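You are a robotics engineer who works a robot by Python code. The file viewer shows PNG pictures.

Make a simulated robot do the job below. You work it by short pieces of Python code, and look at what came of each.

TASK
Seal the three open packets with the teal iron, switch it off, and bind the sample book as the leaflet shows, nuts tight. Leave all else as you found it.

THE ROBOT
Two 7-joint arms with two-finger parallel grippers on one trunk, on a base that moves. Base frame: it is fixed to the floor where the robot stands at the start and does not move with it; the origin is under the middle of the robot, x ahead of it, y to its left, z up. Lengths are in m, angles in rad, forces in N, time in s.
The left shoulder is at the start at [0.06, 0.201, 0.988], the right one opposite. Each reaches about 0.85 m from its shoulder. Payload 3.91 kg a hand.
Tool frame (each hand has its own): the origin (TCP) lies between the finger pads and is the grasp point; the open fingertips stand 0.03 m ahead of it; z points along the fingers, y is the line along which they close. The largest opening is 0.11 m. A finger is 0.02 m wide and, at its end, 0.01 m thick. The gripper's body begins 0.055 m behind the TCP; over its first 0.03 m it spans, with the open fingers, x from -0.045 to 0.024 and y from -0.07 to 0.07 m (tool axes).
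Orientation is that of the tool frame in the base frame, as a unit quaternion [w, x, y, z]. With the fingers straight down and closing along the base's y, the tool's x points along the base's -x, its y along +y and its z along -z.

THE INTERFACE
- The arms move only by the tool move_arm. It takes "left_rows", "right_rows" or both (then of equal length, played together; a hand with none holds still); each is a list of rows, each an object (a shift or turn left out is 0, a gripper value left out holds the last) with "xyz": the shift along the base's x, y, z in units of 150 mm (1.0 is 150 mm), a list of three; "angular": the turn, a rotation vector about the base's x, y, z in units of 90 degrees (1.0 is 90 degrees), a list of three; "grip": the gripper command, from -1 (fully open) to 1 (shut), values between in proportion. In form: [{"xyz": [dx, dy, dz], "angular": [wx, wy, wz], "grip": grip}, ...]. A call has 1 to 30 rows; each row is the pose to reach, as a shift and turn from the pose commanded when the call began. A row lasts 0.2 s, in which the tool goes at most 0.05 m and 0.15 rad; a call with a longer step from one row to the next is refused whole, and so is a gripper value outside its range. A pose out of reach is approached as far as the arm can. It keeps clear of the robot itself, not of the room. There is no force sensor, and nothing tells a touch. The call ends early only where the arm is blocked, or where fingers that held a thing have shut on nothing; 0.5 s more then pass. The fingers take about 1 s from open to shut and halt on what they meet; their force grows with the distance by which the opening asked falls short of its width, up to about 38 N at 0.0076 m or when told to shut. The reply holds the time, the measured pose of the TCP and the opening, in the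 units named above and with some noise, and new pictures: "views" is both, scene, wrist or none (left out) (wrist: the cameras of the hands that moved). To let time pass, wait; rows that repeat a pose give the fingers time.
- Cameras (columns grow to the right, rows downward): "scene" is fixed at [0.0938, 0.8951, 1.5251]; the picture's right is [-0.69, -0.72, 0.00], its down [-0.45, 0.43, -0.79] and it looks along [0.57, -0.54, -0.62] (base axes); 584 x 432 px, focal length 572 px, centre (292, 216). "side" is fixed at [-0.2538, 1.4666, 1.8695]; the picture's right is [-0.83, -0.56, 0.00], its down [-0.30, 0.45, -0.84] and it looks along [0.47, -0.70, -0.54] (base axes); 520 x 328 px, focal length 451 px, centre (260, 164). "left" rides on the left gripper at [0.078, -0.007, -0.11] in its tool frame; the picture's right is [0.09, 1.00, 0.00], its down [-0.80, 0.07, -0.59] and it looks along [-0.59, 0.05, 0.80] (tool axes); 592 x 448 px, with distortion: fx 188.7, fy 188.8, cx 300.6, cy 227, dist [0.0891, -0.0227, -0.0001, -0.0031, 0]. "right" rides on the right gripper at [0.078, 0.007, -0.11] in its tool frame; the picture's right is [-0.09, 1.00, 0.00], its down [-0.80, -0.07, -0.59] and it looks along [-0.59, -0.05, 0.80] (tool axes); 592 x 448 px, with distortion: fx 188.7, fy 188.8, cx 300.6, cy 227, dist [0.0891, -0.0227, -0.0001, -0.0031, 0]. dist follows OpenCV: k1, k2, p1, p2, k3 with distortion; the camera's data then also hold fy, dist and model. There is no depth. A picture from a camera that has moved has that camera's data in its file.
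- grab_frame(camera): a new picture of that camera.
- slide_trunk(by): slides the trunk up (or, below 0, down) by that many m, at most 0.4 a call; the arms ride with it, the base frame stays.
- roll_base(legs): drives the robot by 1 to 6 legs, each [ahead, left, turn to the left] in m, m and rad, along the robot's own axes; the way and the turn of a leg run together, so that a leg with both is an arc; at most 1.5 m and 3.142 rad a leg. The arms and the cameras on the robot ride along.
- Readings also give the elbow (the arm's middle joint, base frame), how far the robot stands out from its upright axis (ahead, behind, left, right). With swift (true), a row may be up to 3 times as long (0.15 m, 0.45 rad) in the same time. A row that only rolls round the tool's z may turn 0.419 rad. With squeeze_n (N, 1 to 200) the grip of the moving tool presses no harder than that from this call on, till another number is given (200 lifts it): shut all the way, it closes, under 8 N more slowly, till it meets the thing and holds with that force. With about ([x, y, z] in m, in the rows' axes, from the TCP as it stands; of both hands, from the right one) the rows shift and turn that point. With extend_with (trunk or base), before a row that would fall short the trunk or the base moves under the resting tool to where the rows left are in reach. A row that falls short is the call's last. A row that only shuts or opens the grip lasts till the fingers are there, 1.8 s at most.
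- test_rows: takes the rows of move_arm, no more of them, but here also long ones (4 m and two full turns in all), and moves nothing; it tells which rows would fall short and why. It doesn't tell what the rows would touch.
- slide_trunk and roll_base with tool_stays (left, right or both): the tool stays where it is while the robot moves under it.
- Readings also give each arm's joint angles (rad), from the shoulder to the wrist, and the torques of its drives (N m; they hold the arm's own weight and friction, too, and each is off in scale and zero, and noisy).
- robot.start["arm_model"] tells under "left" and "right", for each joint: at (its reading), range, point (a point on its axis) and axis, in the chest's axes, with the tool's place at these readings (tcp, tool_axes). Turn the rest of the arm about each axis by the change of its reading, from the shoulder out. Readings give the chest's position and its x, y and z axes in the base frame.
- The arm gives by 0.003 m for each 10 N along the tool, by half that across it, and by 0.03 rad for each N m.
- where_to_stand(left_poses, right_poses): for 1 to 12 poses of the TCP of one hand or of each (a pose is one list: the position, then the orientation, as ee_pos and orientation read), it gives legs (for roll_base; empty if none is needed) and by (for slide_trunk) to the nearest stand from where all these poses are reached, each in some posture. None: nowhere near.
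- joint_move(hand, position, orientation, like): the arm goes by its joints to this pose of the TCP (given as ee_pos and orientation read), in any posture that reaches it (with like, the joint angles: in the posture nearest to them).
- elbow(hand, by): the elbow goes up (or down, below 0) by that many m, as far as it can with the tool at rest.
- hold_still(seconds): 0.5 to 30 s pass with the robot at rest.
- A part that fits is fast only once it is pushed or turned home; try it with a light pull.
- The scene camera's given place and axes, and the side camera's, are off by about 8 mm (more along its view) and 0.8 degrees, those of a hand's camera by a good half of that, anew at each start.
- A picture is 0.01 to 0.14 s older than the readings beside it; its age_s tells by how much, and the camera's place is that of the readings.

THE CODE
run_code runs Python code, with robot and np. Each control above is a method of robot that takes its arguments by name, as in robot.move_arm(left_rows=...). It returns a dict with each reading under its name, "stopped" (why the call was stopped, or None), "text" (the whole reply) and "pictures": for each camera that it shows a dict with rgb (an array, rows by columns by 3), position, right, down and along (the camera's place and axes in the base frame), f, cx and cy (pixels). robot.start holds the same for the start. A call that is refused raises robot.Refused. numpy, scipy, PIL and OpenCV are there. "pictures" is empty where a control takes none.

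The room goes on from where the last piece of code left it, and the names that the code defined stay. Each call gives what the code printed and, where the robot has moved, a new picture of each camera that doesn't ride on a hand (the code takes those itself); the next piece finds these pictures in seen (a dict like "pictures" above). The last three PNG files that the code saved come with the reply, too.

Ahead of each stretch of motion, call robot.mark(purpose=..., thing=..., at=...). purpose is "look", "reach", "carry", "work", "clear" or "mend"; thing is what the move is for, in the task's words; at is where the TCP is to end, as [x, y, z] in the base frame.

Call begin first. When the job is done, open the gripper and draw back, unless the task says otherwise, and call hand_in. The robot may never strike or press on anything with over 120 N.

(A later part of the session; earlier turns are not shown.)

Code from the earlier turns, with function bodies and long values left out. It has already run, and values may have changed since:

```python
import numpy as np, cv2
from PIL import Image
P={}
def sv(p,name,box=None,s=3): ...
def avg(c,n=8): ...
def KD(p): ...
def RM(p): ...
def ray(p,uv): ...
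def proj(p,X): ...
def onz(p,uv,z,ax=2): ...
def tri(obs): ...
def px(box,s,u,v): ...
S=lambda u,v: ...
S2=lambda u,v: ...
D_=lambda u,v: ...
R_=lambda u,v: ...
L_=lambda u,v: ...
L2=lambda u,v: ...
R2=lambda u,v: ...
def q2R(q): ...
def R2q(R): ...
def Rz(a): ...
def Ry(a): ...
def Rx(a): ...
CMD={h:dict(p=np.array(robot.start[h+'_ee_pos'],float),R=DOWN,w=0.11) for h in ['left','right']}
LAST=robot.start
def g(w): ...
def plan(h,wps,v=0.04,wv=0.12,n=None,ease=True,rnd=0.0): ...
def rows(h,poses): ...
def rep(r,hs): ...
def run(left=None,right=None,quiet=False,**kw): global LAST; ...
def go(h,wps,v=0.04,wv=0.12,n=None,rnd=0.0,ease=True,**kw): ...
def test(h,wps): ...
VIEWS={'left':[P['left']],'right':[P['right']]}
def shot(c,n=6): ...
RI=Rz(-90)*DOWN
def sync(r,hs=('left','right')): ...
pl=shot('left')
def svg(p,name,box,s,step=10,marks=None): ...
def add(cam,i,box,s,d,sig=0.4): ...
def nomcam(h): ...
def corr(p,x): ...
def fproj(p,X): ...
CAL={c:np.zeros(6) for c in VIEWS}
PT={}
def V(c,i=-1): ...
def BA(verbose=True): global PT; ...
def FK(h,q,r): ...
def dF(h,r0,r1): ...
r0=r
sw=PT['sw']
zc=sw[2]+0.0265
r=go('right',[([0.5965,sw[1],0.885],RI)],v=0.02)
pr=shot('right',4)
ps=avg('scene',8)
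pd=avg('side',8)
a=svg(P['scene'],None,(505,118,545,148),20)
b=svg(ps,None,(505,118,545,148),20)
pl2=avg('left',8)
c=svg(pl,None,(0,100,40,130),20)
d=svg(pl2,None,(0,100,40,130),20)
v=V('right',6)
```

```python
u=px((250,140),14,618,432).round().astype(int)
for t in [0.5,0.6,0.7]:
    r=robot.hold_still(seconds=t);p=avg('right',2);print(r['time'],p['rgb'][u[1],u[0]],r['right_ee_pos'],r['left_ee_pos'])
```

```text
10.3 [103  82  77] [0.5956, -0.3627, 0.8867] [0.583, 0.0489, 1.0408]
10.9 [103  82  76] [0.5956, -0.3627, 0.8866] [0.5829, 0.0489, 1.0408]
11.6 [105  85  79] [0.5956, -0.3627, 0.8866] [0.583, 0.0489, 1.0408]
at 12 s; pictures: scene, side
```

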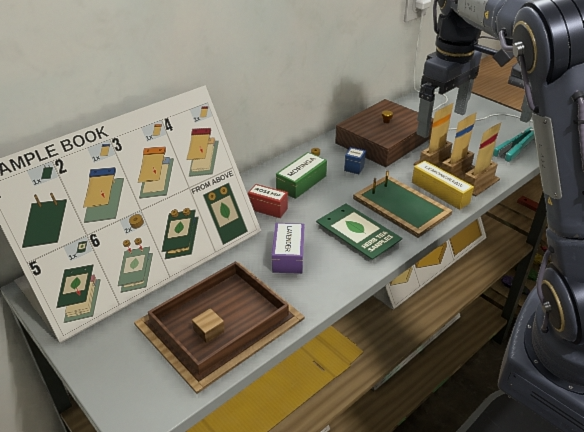

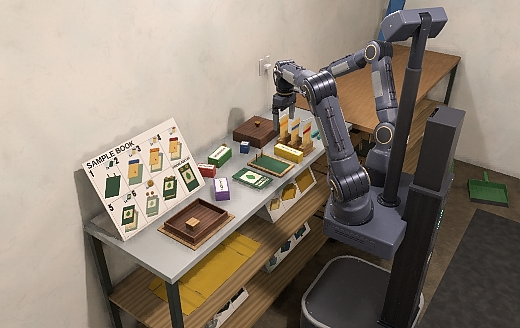

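```python
robot.mark(purpose='work',thing='teal iron switch',at=[0.597,-0.3645,0.8505])
r0=r
ps_=plan('right',[([0.597,-0.3715,0.862],RI)],v=0.015)
ps_+=[(np.array([0.597,y,z]),RI,0.0) for y,z in [(-0.3715,0.855),(-0.3715,0.8505),(-0.371,0.8505),(-0.369,0.8505),(-0.3668,0.8505),(-0.3645,0.8505)]]
r=run(right=ps_);print('F',dF('right',r0,r))
pr=shot('right',3);v=V('right')
svg(pr,'b.png',(200,0,380,240),6,marks=fproj(v,[PT[k] for k in ['led','sw','psN','psF','peN','peF']]))
```

```text
t 13.5 stopped None
right cmd [ 0.597  -0.3645  0.8505] meas [ 0.5965 -0.367   0.8547] rot err [-0.0042  0.0042  0.0014] w 0.0
   q [ 0.246  0.511 -0.241  1.583 -0.258  0.918  1.269] tau [-5.73 -9.59  2.63 -1.95  0.78  0.38  0.05]
F [-3.0166  5.6083 -4.0676]
right view 7 [ 0.6042 -0.2873  0.9647]
at 14 s; pictures: scene, side, b.png
```

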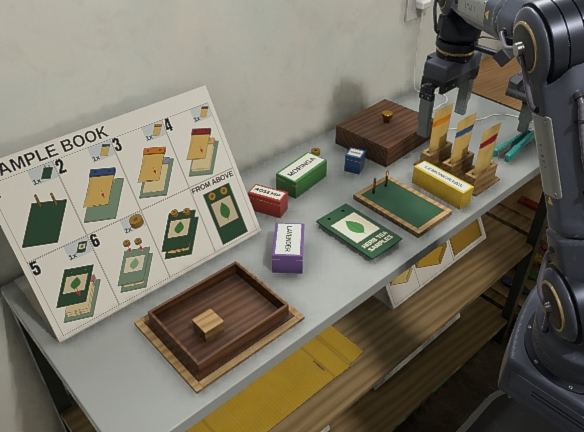

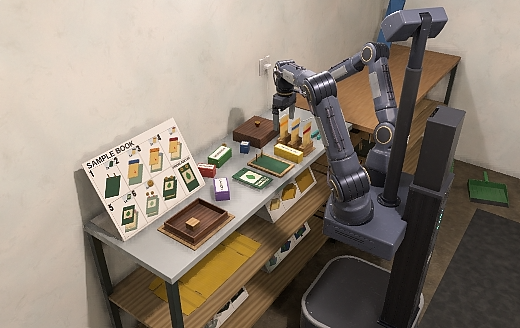

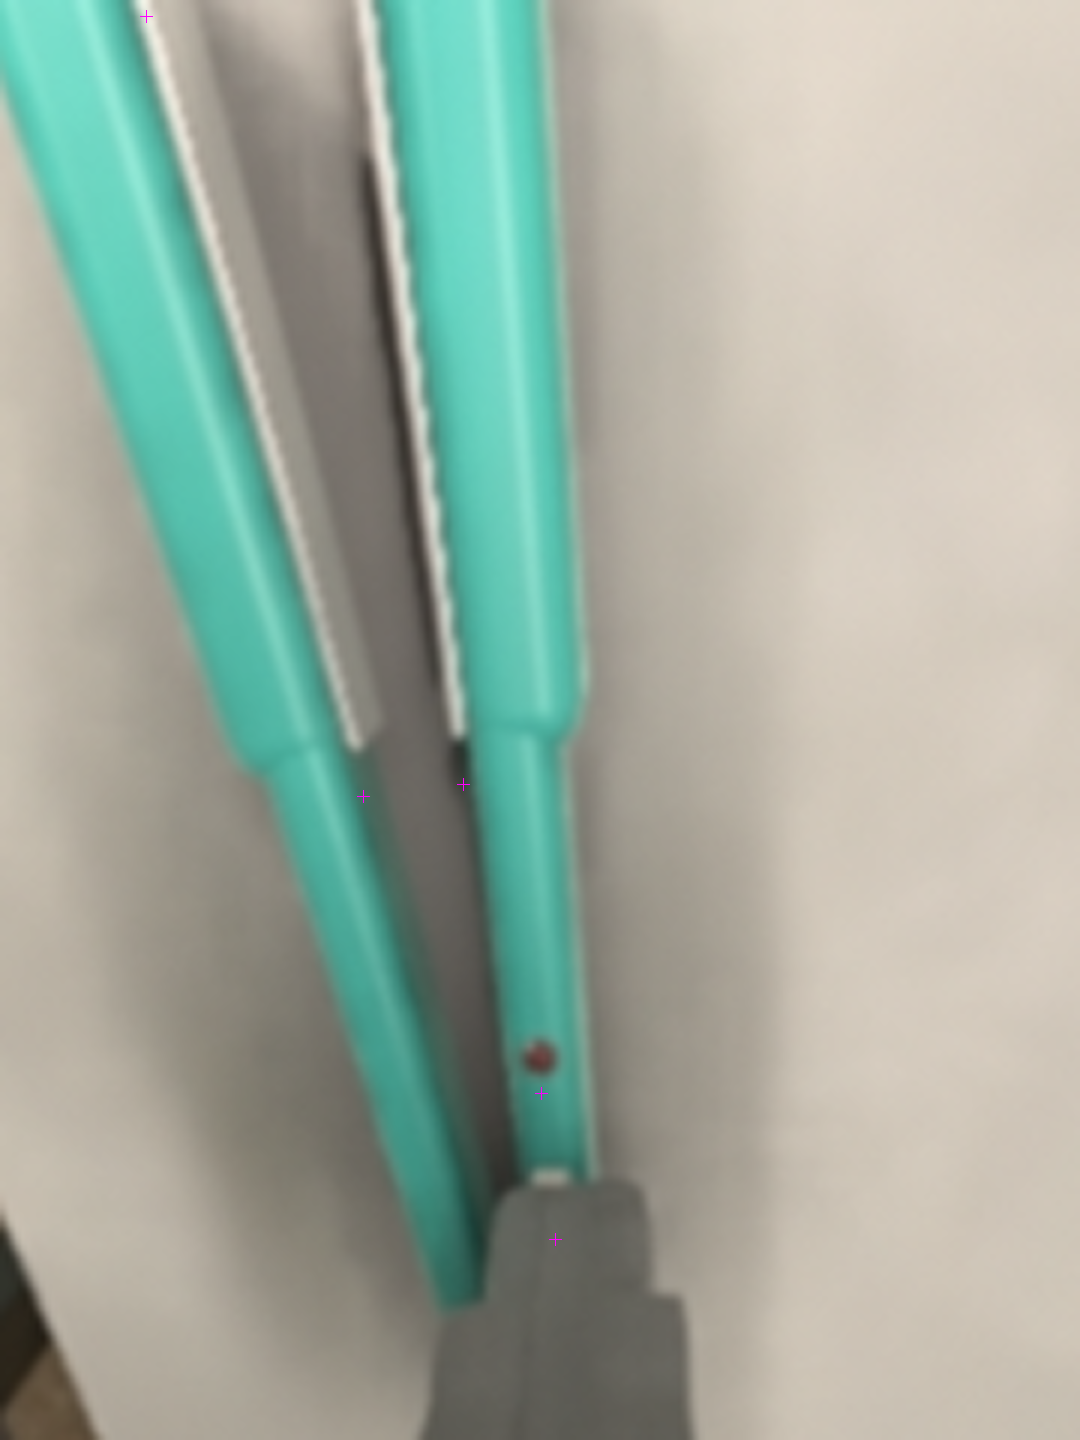

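```python
robot.mark(purpose='work',thing='teal iron switch',at=[0.597,-0.3765,0.8505])
r=go('right',[([0.597,-0.3765,0.8505],RI)],v=0.003);print('F',dF('right',r0,r))
pr=shot('right',3);v=V('right')
svg(pr,'b.png',(200,0,380,240),6,marks=fproj(v,[PT[k] for k in ['led','sw','psN','psF','peN','peF']]))
```

```text
t 15.0 stopped None
right cmd [ 0.597  -0.3765  0.8505] meas [ 0.5972 -0.374   0.855 ] rot err [0.0057 0.0057 0.0042] w 0.0
   q [ 0.272  0.518 -0.236  1.562 -0.241  0.932  1.234] tau [ -1.79 -10.42  -0.44  -4.94  -0.78  -0.35  -0.06]
F [-0.3327 -4.9969 -6.2161]
right view 8 [ 0.6032 -0.2956  0.9652]
at 15 s; pictures: scene, side, b.png
```

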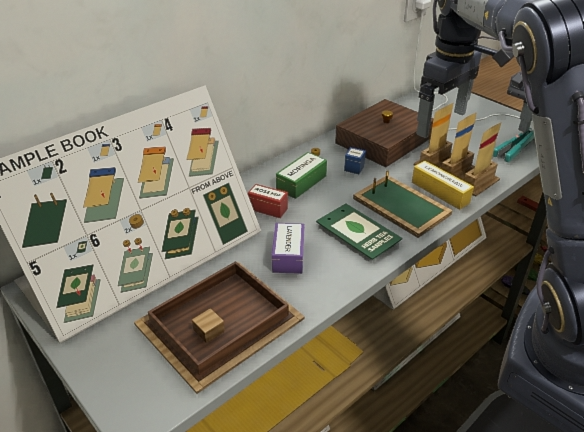

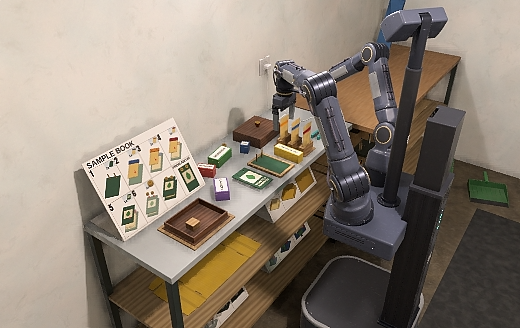

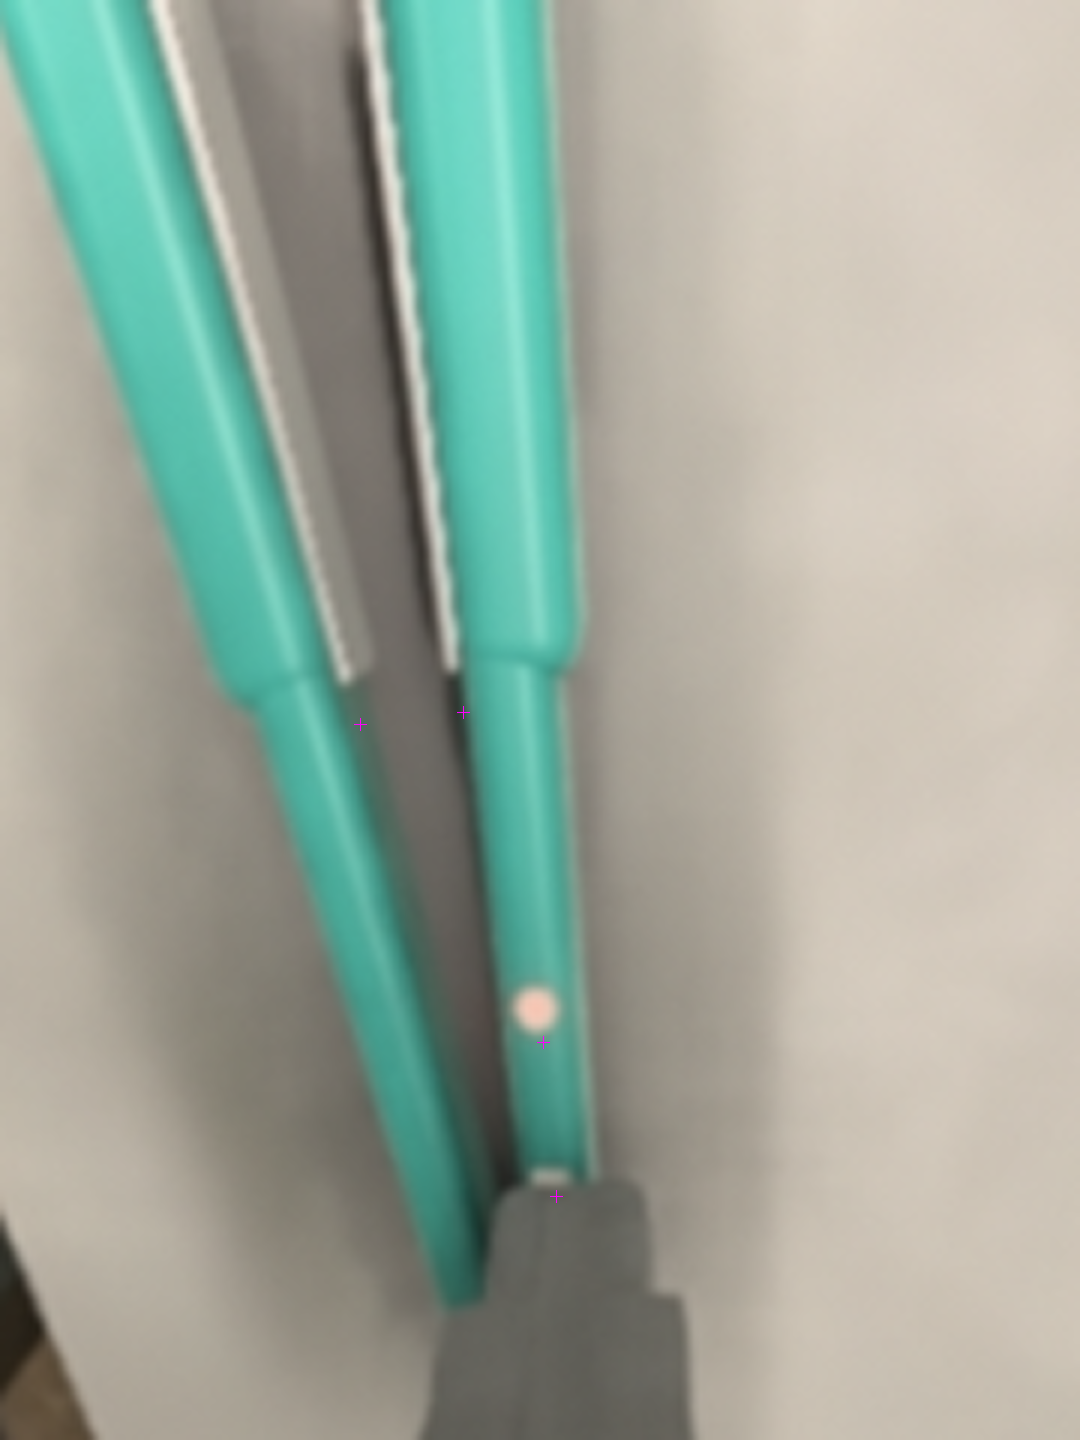

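```python
RG=Rz(1.5)*RI
robot.mark(purpose='reach',thing='teal iron',at=[0.5845,-0.318,0.866])
r=go('right',[([0.597,-0.3745,0.866],RI,0.0),([0.592,-0.35,0.876],RG,0.055),([0.5845,-0.318,0.866],RG,0.055)],v=0.015,rnd=0.5)
pr=shot('right',3);v=V('right')
svg(pr,'b.png',(200,0,380,260),6,marks=fproj(v,[PT[k] for k in ['led','sw','psN','psF','peN','peF','hinge']]))
v1=V('left',1);vr=V('right',1);vs=V('scene',0)
print('stripe red L', [onz(vr,px((390,180),9,*uv),0.5655,0) for uv in [(1048,620),(1008,585),(545,632),(497,582)]])
print([onz(vs,px((380,70),8,*uv),0.5655,0) for uv in [(828,505),(808,592),(800,632),(755,832)]])
print([onz(vs,px((380,70),8,*uv),0.944) for uv in [(828,505),(972,420),(626,420),(772,340),(442,340),(588,260)]])
```

```text
t 16.8 stopped None
right cmd [ 0.5845 -0.318   0.866 ] meas [ 0.5846 -0.3172  0.8674] rot err [ 0.0028  0.0029 -0.0007] w 0.0552
   q [ 0.169  0.442 -0.201  1.707 -0.311  0.904  1.386] tau [ -4.36 -11.98   2.03  -5.06   0.13   0.09  -0.02]
right view 9 [ 0.5895 -0.2393  0.979 ]
stripe red L [array([ 0.5655, -0.0916,  0.9188]), array([ 0.5655, -0.091 ,  0.9114]), array([ 0.5655, -0.1561,  0.917 ]), array([ 0.5655, -0.1562,  0.9058])]
[array([ 0.5655, -0.0924,  0.944 ]), array([ 0.5655, -0.093 ,  0.9179]), array([ 0.5655, -0.094 ,  0.9054]), array([ 0.5655, -0.096 ,  0.8414])]
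[array([ 0.5655, -0.0924,  0.944 ]), array([ 0.5632, -0.1594,  0.944 ]), array([ 0.6263, -0.0929,  0.944 ]), array([ 0.6239, -0.1599,  0.944 ]), array([ 0.6857, -0.0947,  0.944 ]), array([ 0.685 , -0.1636,  0.944 ])]
at 17 s; pictures: scene, side, b.png
```

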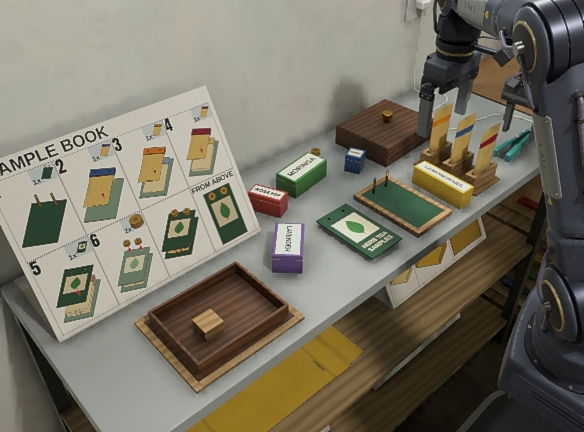

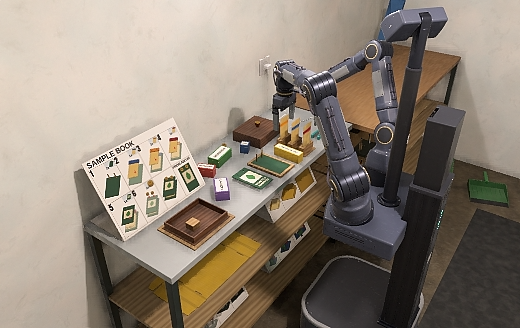

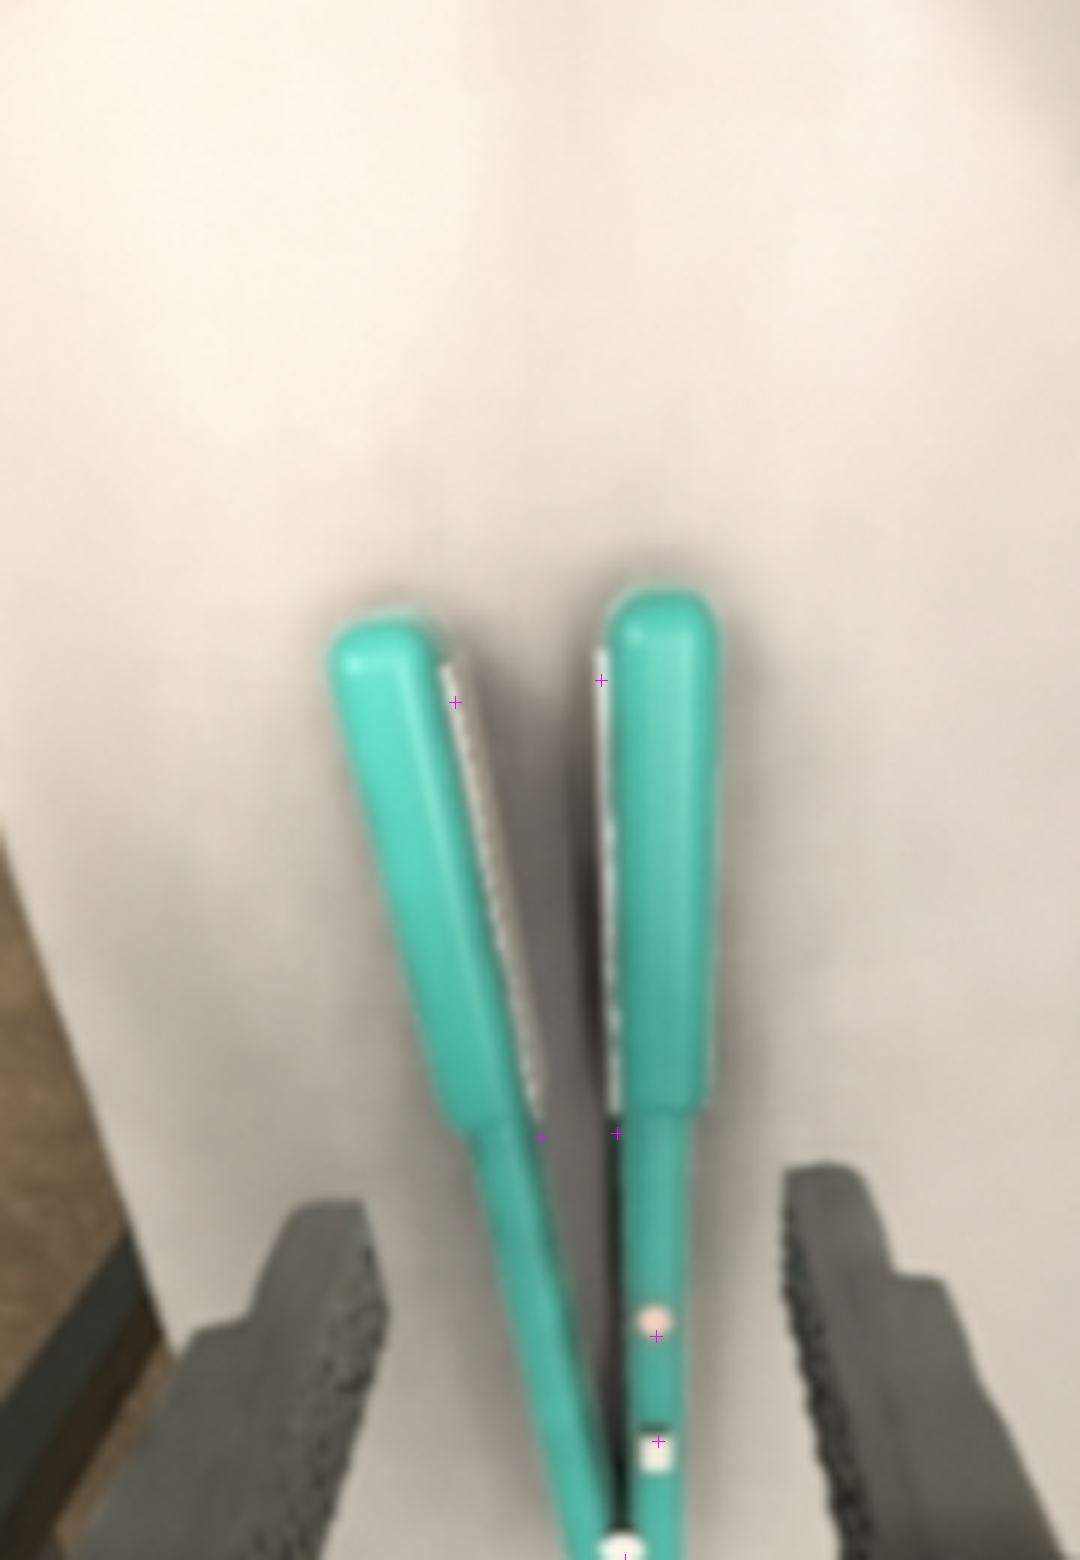

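```python
B=(200,0)
IR0={k:onz(v,px(B,6,*uv),z) for k,uv,z in [('peN',(449,664),.822),('peF',(600,650),.822),('psN',(537,1118),.822),('psF',(614,1112),.822),('led',(654,1321),.825),('sw',(656,1456),.8288),('hinge',(622,1549),.825),('oN',(474,1160),.82),('oF',(692,1150),.82)]}
for k in IR0: print(k,IR0[k])
xc=(IR0['oN'][0]+IR0['oF'][0])/2
GP=np.array([xc,-0.318,0.8315])
robot.mark(purpose='reach',thing='teal iron',at=GP.tolist())
ps_=plan('right',[(GP,RG,0.055)],v=0.012)
ps_+=[(GP,RG,0.04),(GP,RG,0.031)]
r=run(right=ps_);print(dF('right',r0,r))
pr=shot('right',3);v=V('right')
svg(pr,'b.png',(200,0,380,260),6)
```

```text
peN [ 0.5736 -0.2509  0.822 ]
peF [ 0.5911 -0.2505  0.822 ]
psN [ 0.578  -0.3066  0.822 ]
psF [ 0.5894 -0.3063  0.822 ]
led [ 0.5938 -0.3416  0.825 ]
sw [ 0.5931 -0.3674  0.8288]
hinge [ 0.5858 -0.3936  0.825 ]
oN [ 0.5674 -0.3138  0.82  ]
oF [ 0.6008 -0.314   0.82  ]
t 19.1 stopped None
right cmd [ 0.5841 -0.318   0.8315] meas [ 0.5839 -0.3169  0.8331] rot err [ 0.0014  0.0014 -0.0007] w 0.0318
   q [ 0.192  0.51  -0.211  1.73  -0.311  0.806  1.386] tau [ -4.37 -12.42   1.63  -4.73   0.07  -0.05  -0.06]
[-1.765   0.2048  0.7183]
right view 10 [ 0.5901 -0.2405  0.9429]
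at 19 s; pictures: scene, side, b.png
```

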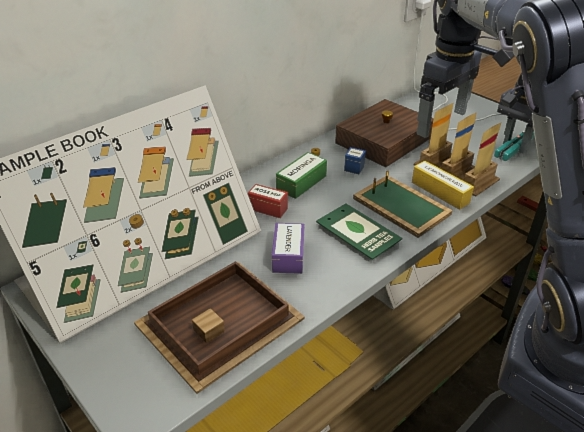

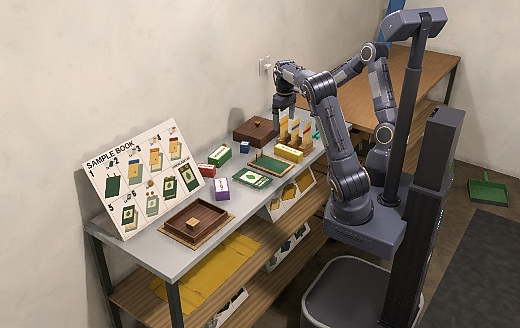

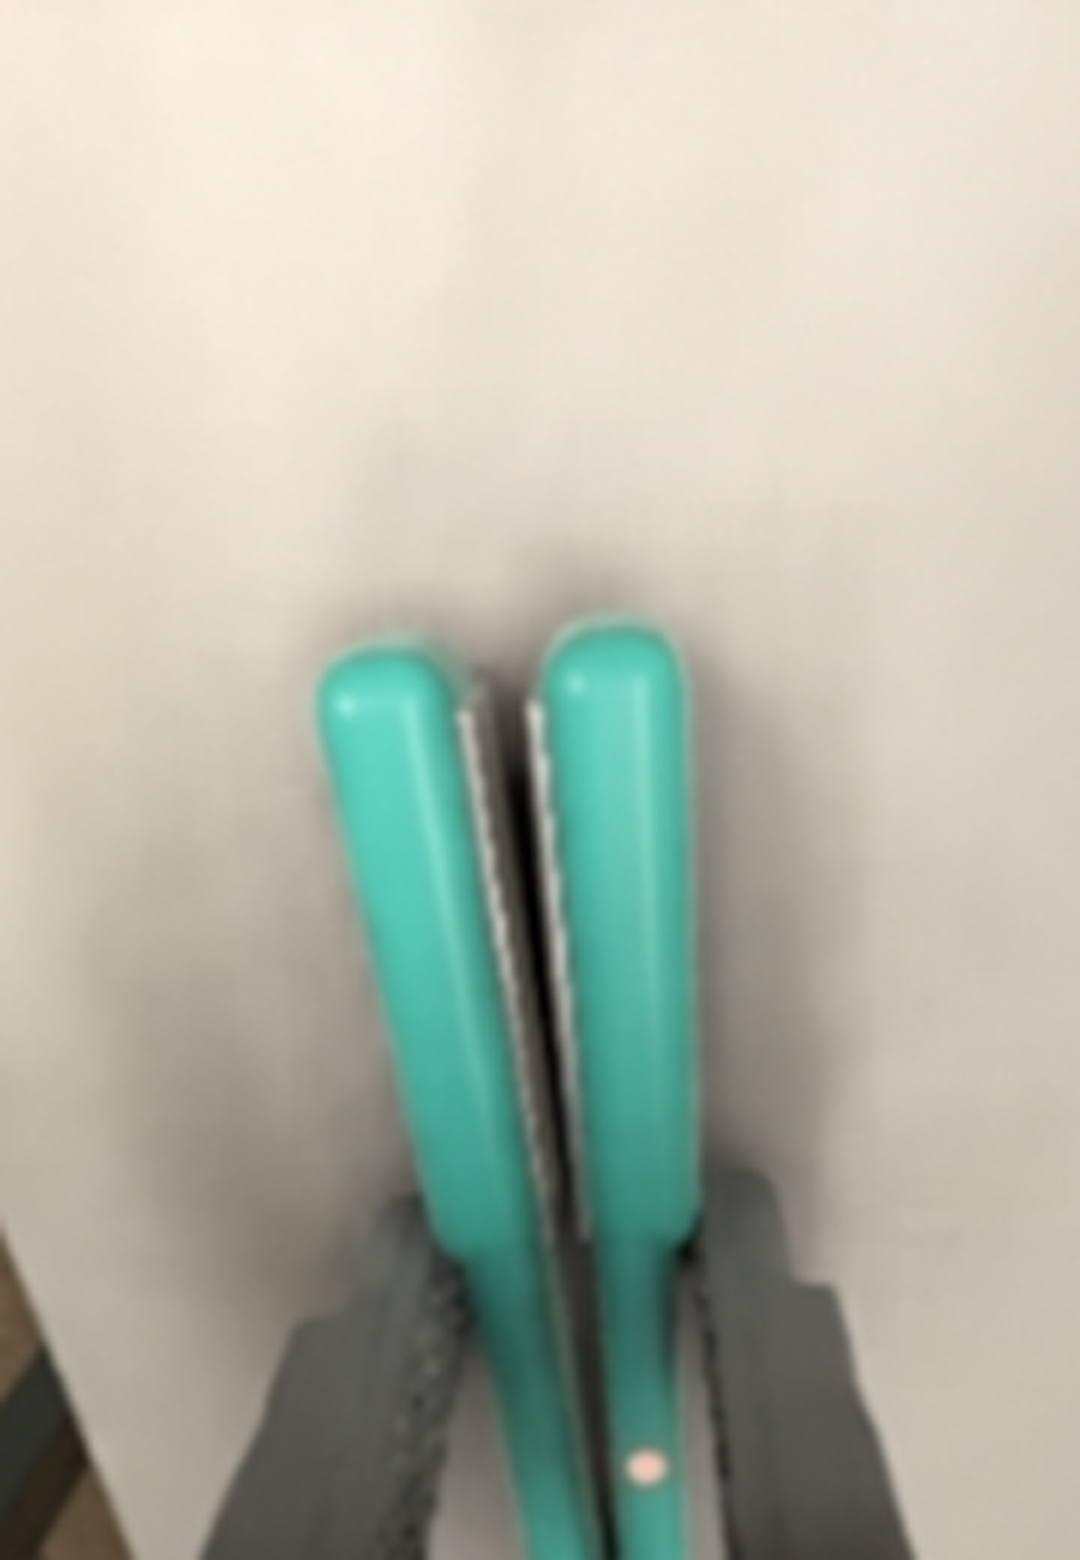

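```python
GP0=GP.copy();GP=np.array([xc+0.0002,-0.323,0.8315])
robot.mark(purpose='mend',thing='teal iron',at=GP.tolist())
r=run(right=[(GP0,RG,0.042),(GP,RG,0.042),(GP,RG,0.0305)])
pr=shot('right',3);v=V('right')
svg(pr,'b.png',(200,60,380,280),7)
```

```text
time: 21.0
left_ee_pos: [0.5828, 0.0494, 1.0413]
left_orientation: [-0.001, -0.002, 1.0, 0.001]
left_gripper_width: 0.1101
left_joint angles: [-0.674, 0.572, -0.07, 1.363, -0.25, 1.417, 0.675]
left_joint torques: [-5.6, -14.92, 1.0, -6.61, -0.06, 0.07, -0.11]
left_elbow: [0.3393, 0.2459, 1.2939]
right_ee_pos: [0.5826, -0.3226, 0.8327]
right_orientation: [-0.001, 0.698, 0.716, 0.0]
right_gripper_width: 0.0294
right_joint angles: [0.199, 0.508, -0.213, 1.726, -0.309, 0.808, 1.374]
right_joint torques: [-4.47, -12.26, 2.0, -4.94, 0.13, 0.1, -0.02]
right_elbow: [0.3608, -0.2816, 1.2547]
right joints allow a turn about the tool's z of: [2.618, -4.887]
trunk travel left (down, up): [-0.432, 0.158]
robot x, y, heading: [0.1383, 0.0493, 0.008]
stands out: [0.502, 0.287, 0.298, 0.419]
chest position: [0.1398, 0.049, 0.9884]
chest axes: [[1.0, 0.0037, -0.0019], [-0.0037, 1.0, 0.0009], [0.0019, -0.0009, 1.0]]
stopped in row 3 (right hand): the held thing left the tool; the commanded pose is now the measured one
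t 21.0 stopped stopped in row 3 (right hand): the held thing left the tool; the commanded pose is now the measured one
right cmd [ 0.5843 -0.323   0.8315] meas [ 0.5826 -0.3226  0.8327] rot err [ 0.0014  0.0014 -0.0007] w 0.0294
   q [ 0.199  0.508 -0.213  1.726 -0.309  0.808  1.374] tau [ -4.47 -12.26   2.    -4.94   0.13   0.1   -0.02]
right view 11 [ 0.5893 -0.2445  0.9439]
at 21 s; pictures: scene, side, b.png
```

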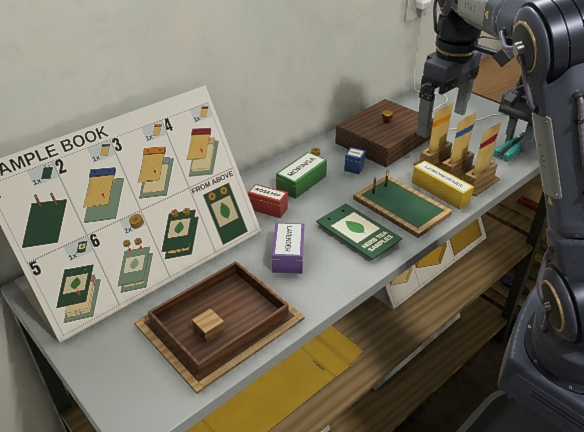

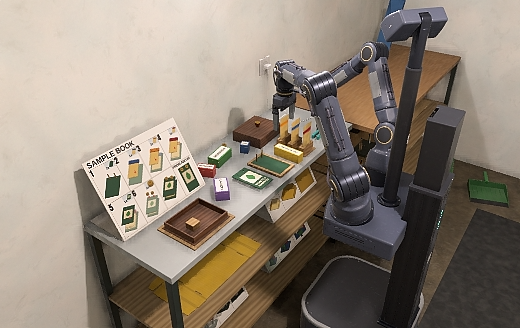

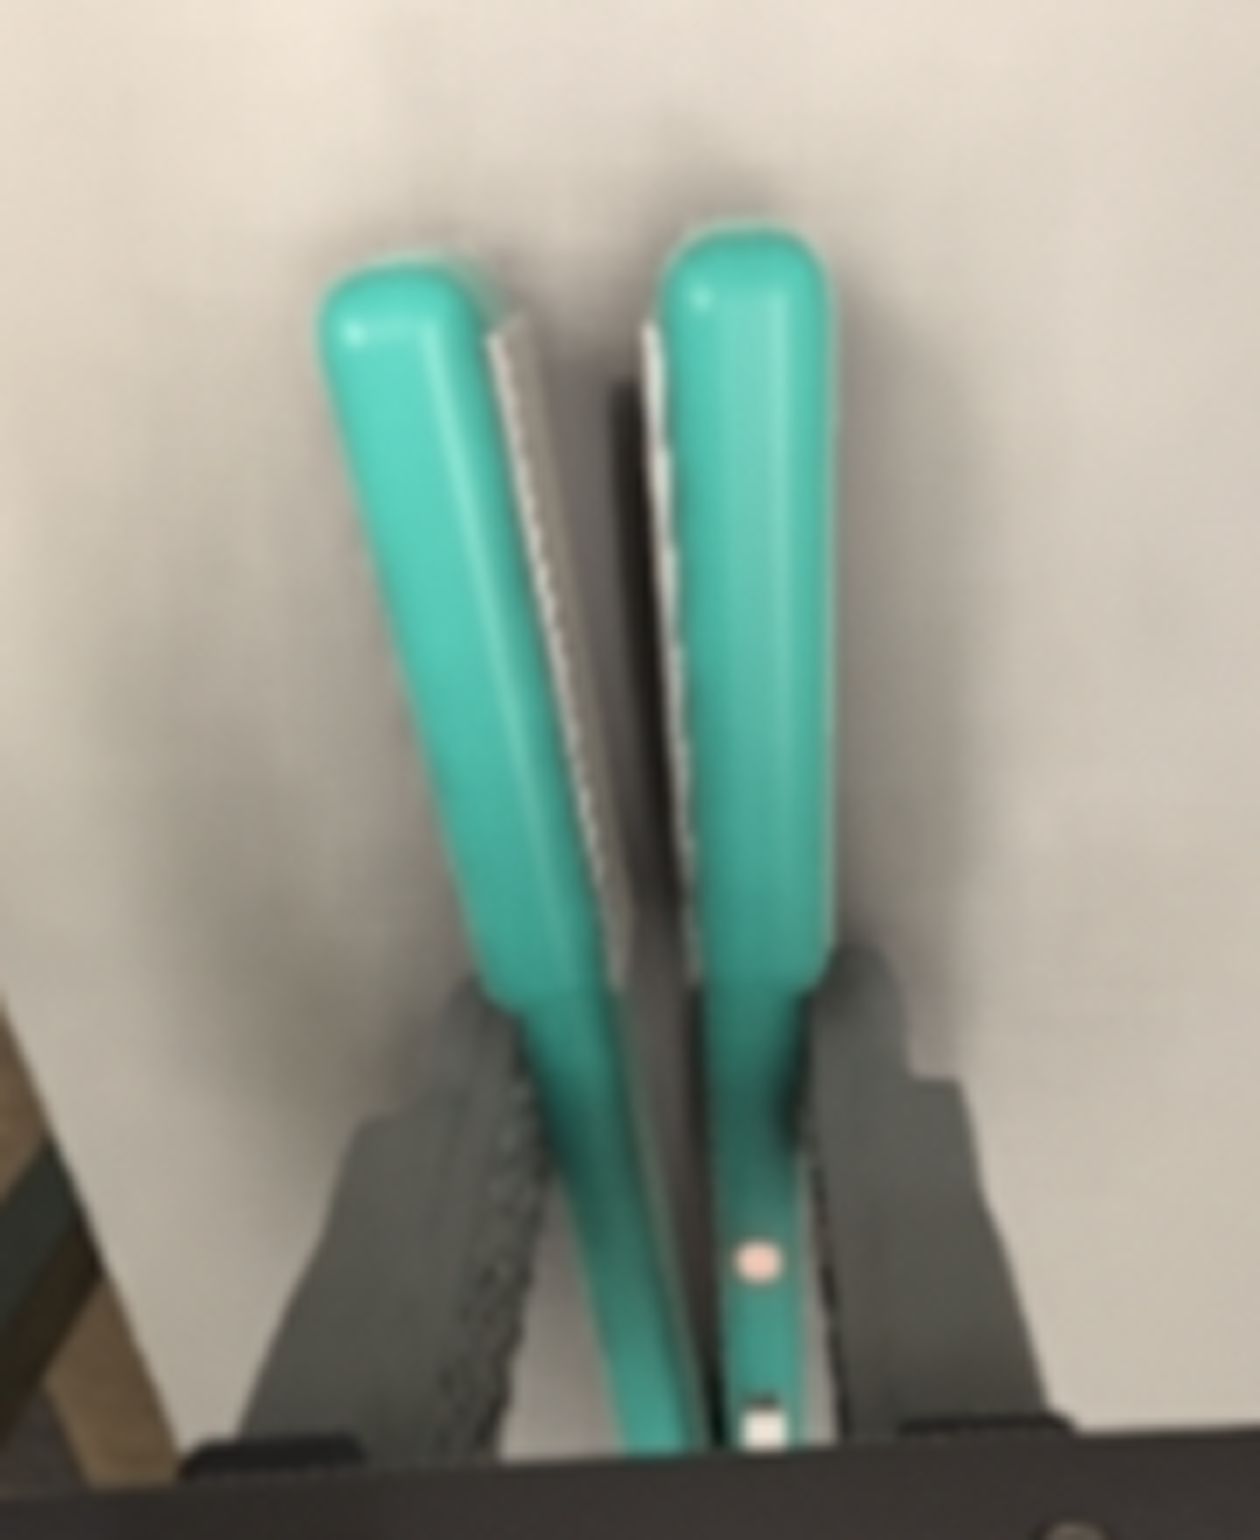

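```python
def run(left=None,right=None,quiet=False,**kw):
    global LAST
    pl={h:x for h,x in (('left',left),('right',right)) if x is not None}
    n=len(list(pl.values())[0])
    for i in range(0,n,30):
        r=robot.move_arm(**{h+'_rows':rows(h,x[i:i+30]) for h,x in pl.items()},**kw);LAST=r
        for h,x in pl.items():
            p,R,w=x[i:i+30][-1];CMD[h]=dict(p=np.array(p,float),R=R,w=w)
        if r['stopped']:
            if not quiet: rep(r,pl)
            else: print(r['stopped'])
            if 'measured one' in r['stopped']: sync(r,list(pl))
            return r
    if not quiet: rep(r,pl)
    return r
sync(r,['right'])
TR=corr(nomcam('right'),CAL['right']);TL=corr(nomcam('left'),CAL['left'])
for k,uv in dict(peN=(498,335),peF=(646,320),psN=(622,988),psF=(692,982)).items(): print(k,onz(TR,px((200,60),7,*uv),0.0107))
ref=pr
robot.mark(purpose='carry',thing='teal iron',at=[0.561,-0.245,0.9505])
r=go('right',[([0.581,-0.32,0.875],RG)],v=0.015)
pr=shot('right',3)
a=svg(ref,None,(220,70,350,280),6);b=svg(pr,None,(220,70,350,280),6);Image.fromarray(np.hstack([a,b])).save('b.png')
```

```text
peN [ 0.071  -0.0058  0.0107]
peF [0.0711 0.0055 0.0107]
psN [ 0.0155 -0.0036  0.0107]
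psF [0.0156 0.0036 0.0107]
t 22.1 stopped None
right cmd [ 0.581 -0.32   0.875] meas [ 0.5827 -0.3191  0.8738] rot err [ 0.0014  0.0014 -0.0007] w 0.0294
   q [ 0.161  0.428 -0.211  1.705 -0.305  0.916  1.377] tau [ -5.04 -11.87   2.06  -5.01   0.02   0.06   0.02]
right view 12 [ 0.5882 -0.2422  0.9836]
at 22 s; pictures: scene, side, b.png
```

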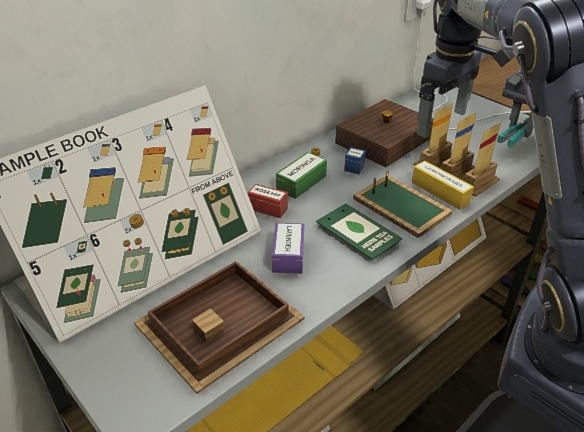

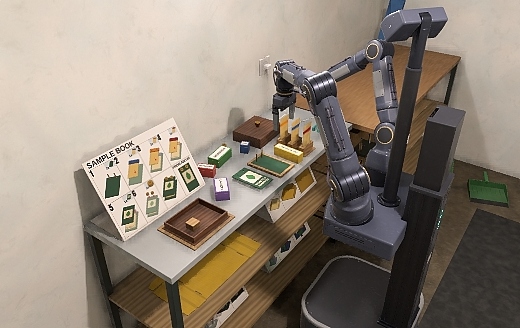

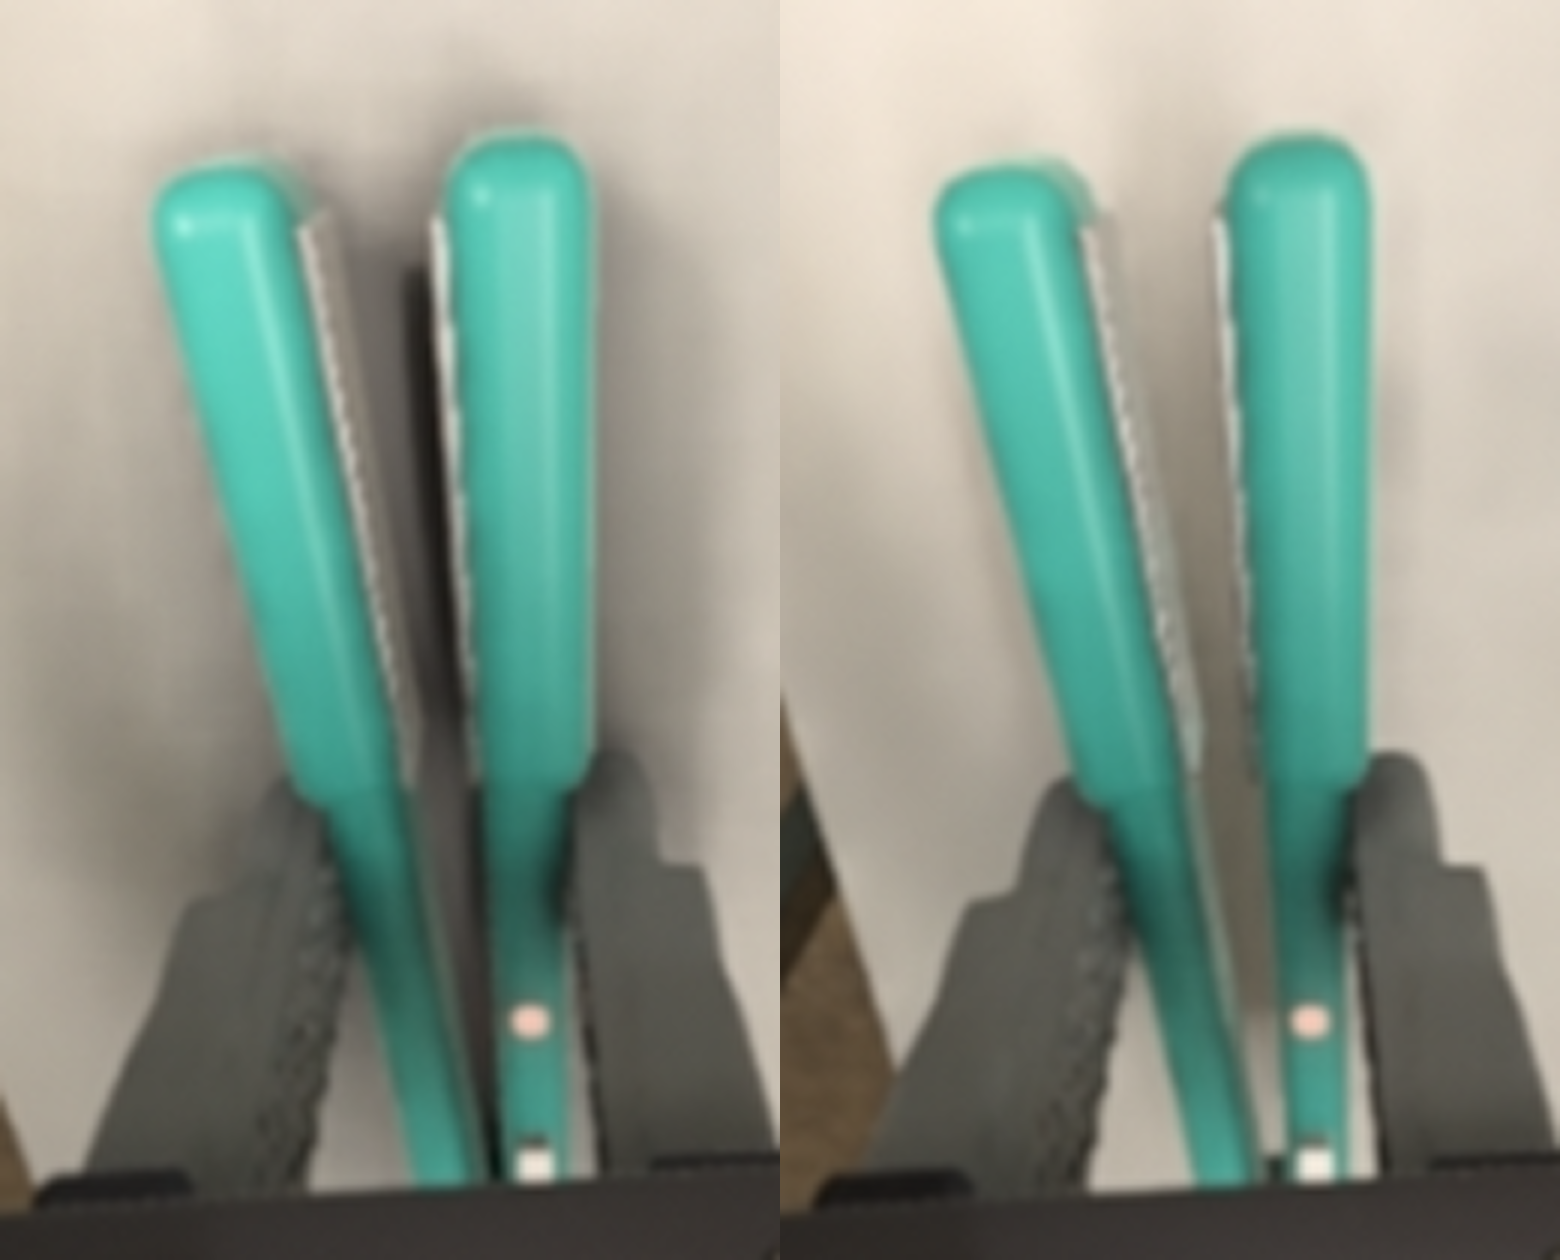

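```python
RS=Rz(-2)*RI
r=go('right',[([0.568,-0.285,0.94],RS),([0.560,-0.246,0.952],RS)],v=0.025,rnd=0.7)
pr=shot('right',3);v=V('right');pl=shot('left',3)
svg(pr,'a.png',(150,0,592,290),4,marks=fproj(v,[PT[k] for k in ['rTR','rTL','bTR','bTL','oTR']]))
svg(pl,'b.png',(0,70,240,250),6)
```

```text
t 23.6 stopped None
right cmd [ 0.56  -0.246  0.952] meas [ 0.5603 -0.2468  0.953 ] rot err [-0.0014  0.0014 -0.0019] w 0.0294
   q [-0.063  0.239 -0.176  1.784 -0.347  1.107  1.656] tau [-3.55 -9.04  2.39 -5.85  0.11  0.07 -0.05]
right view 13 [ 0.5683 -0.1682  1.0632]
left view 2 [0.5053 0.0419 1.1506]
at 24 s; pictures: scene, side, a.png, b.png
```

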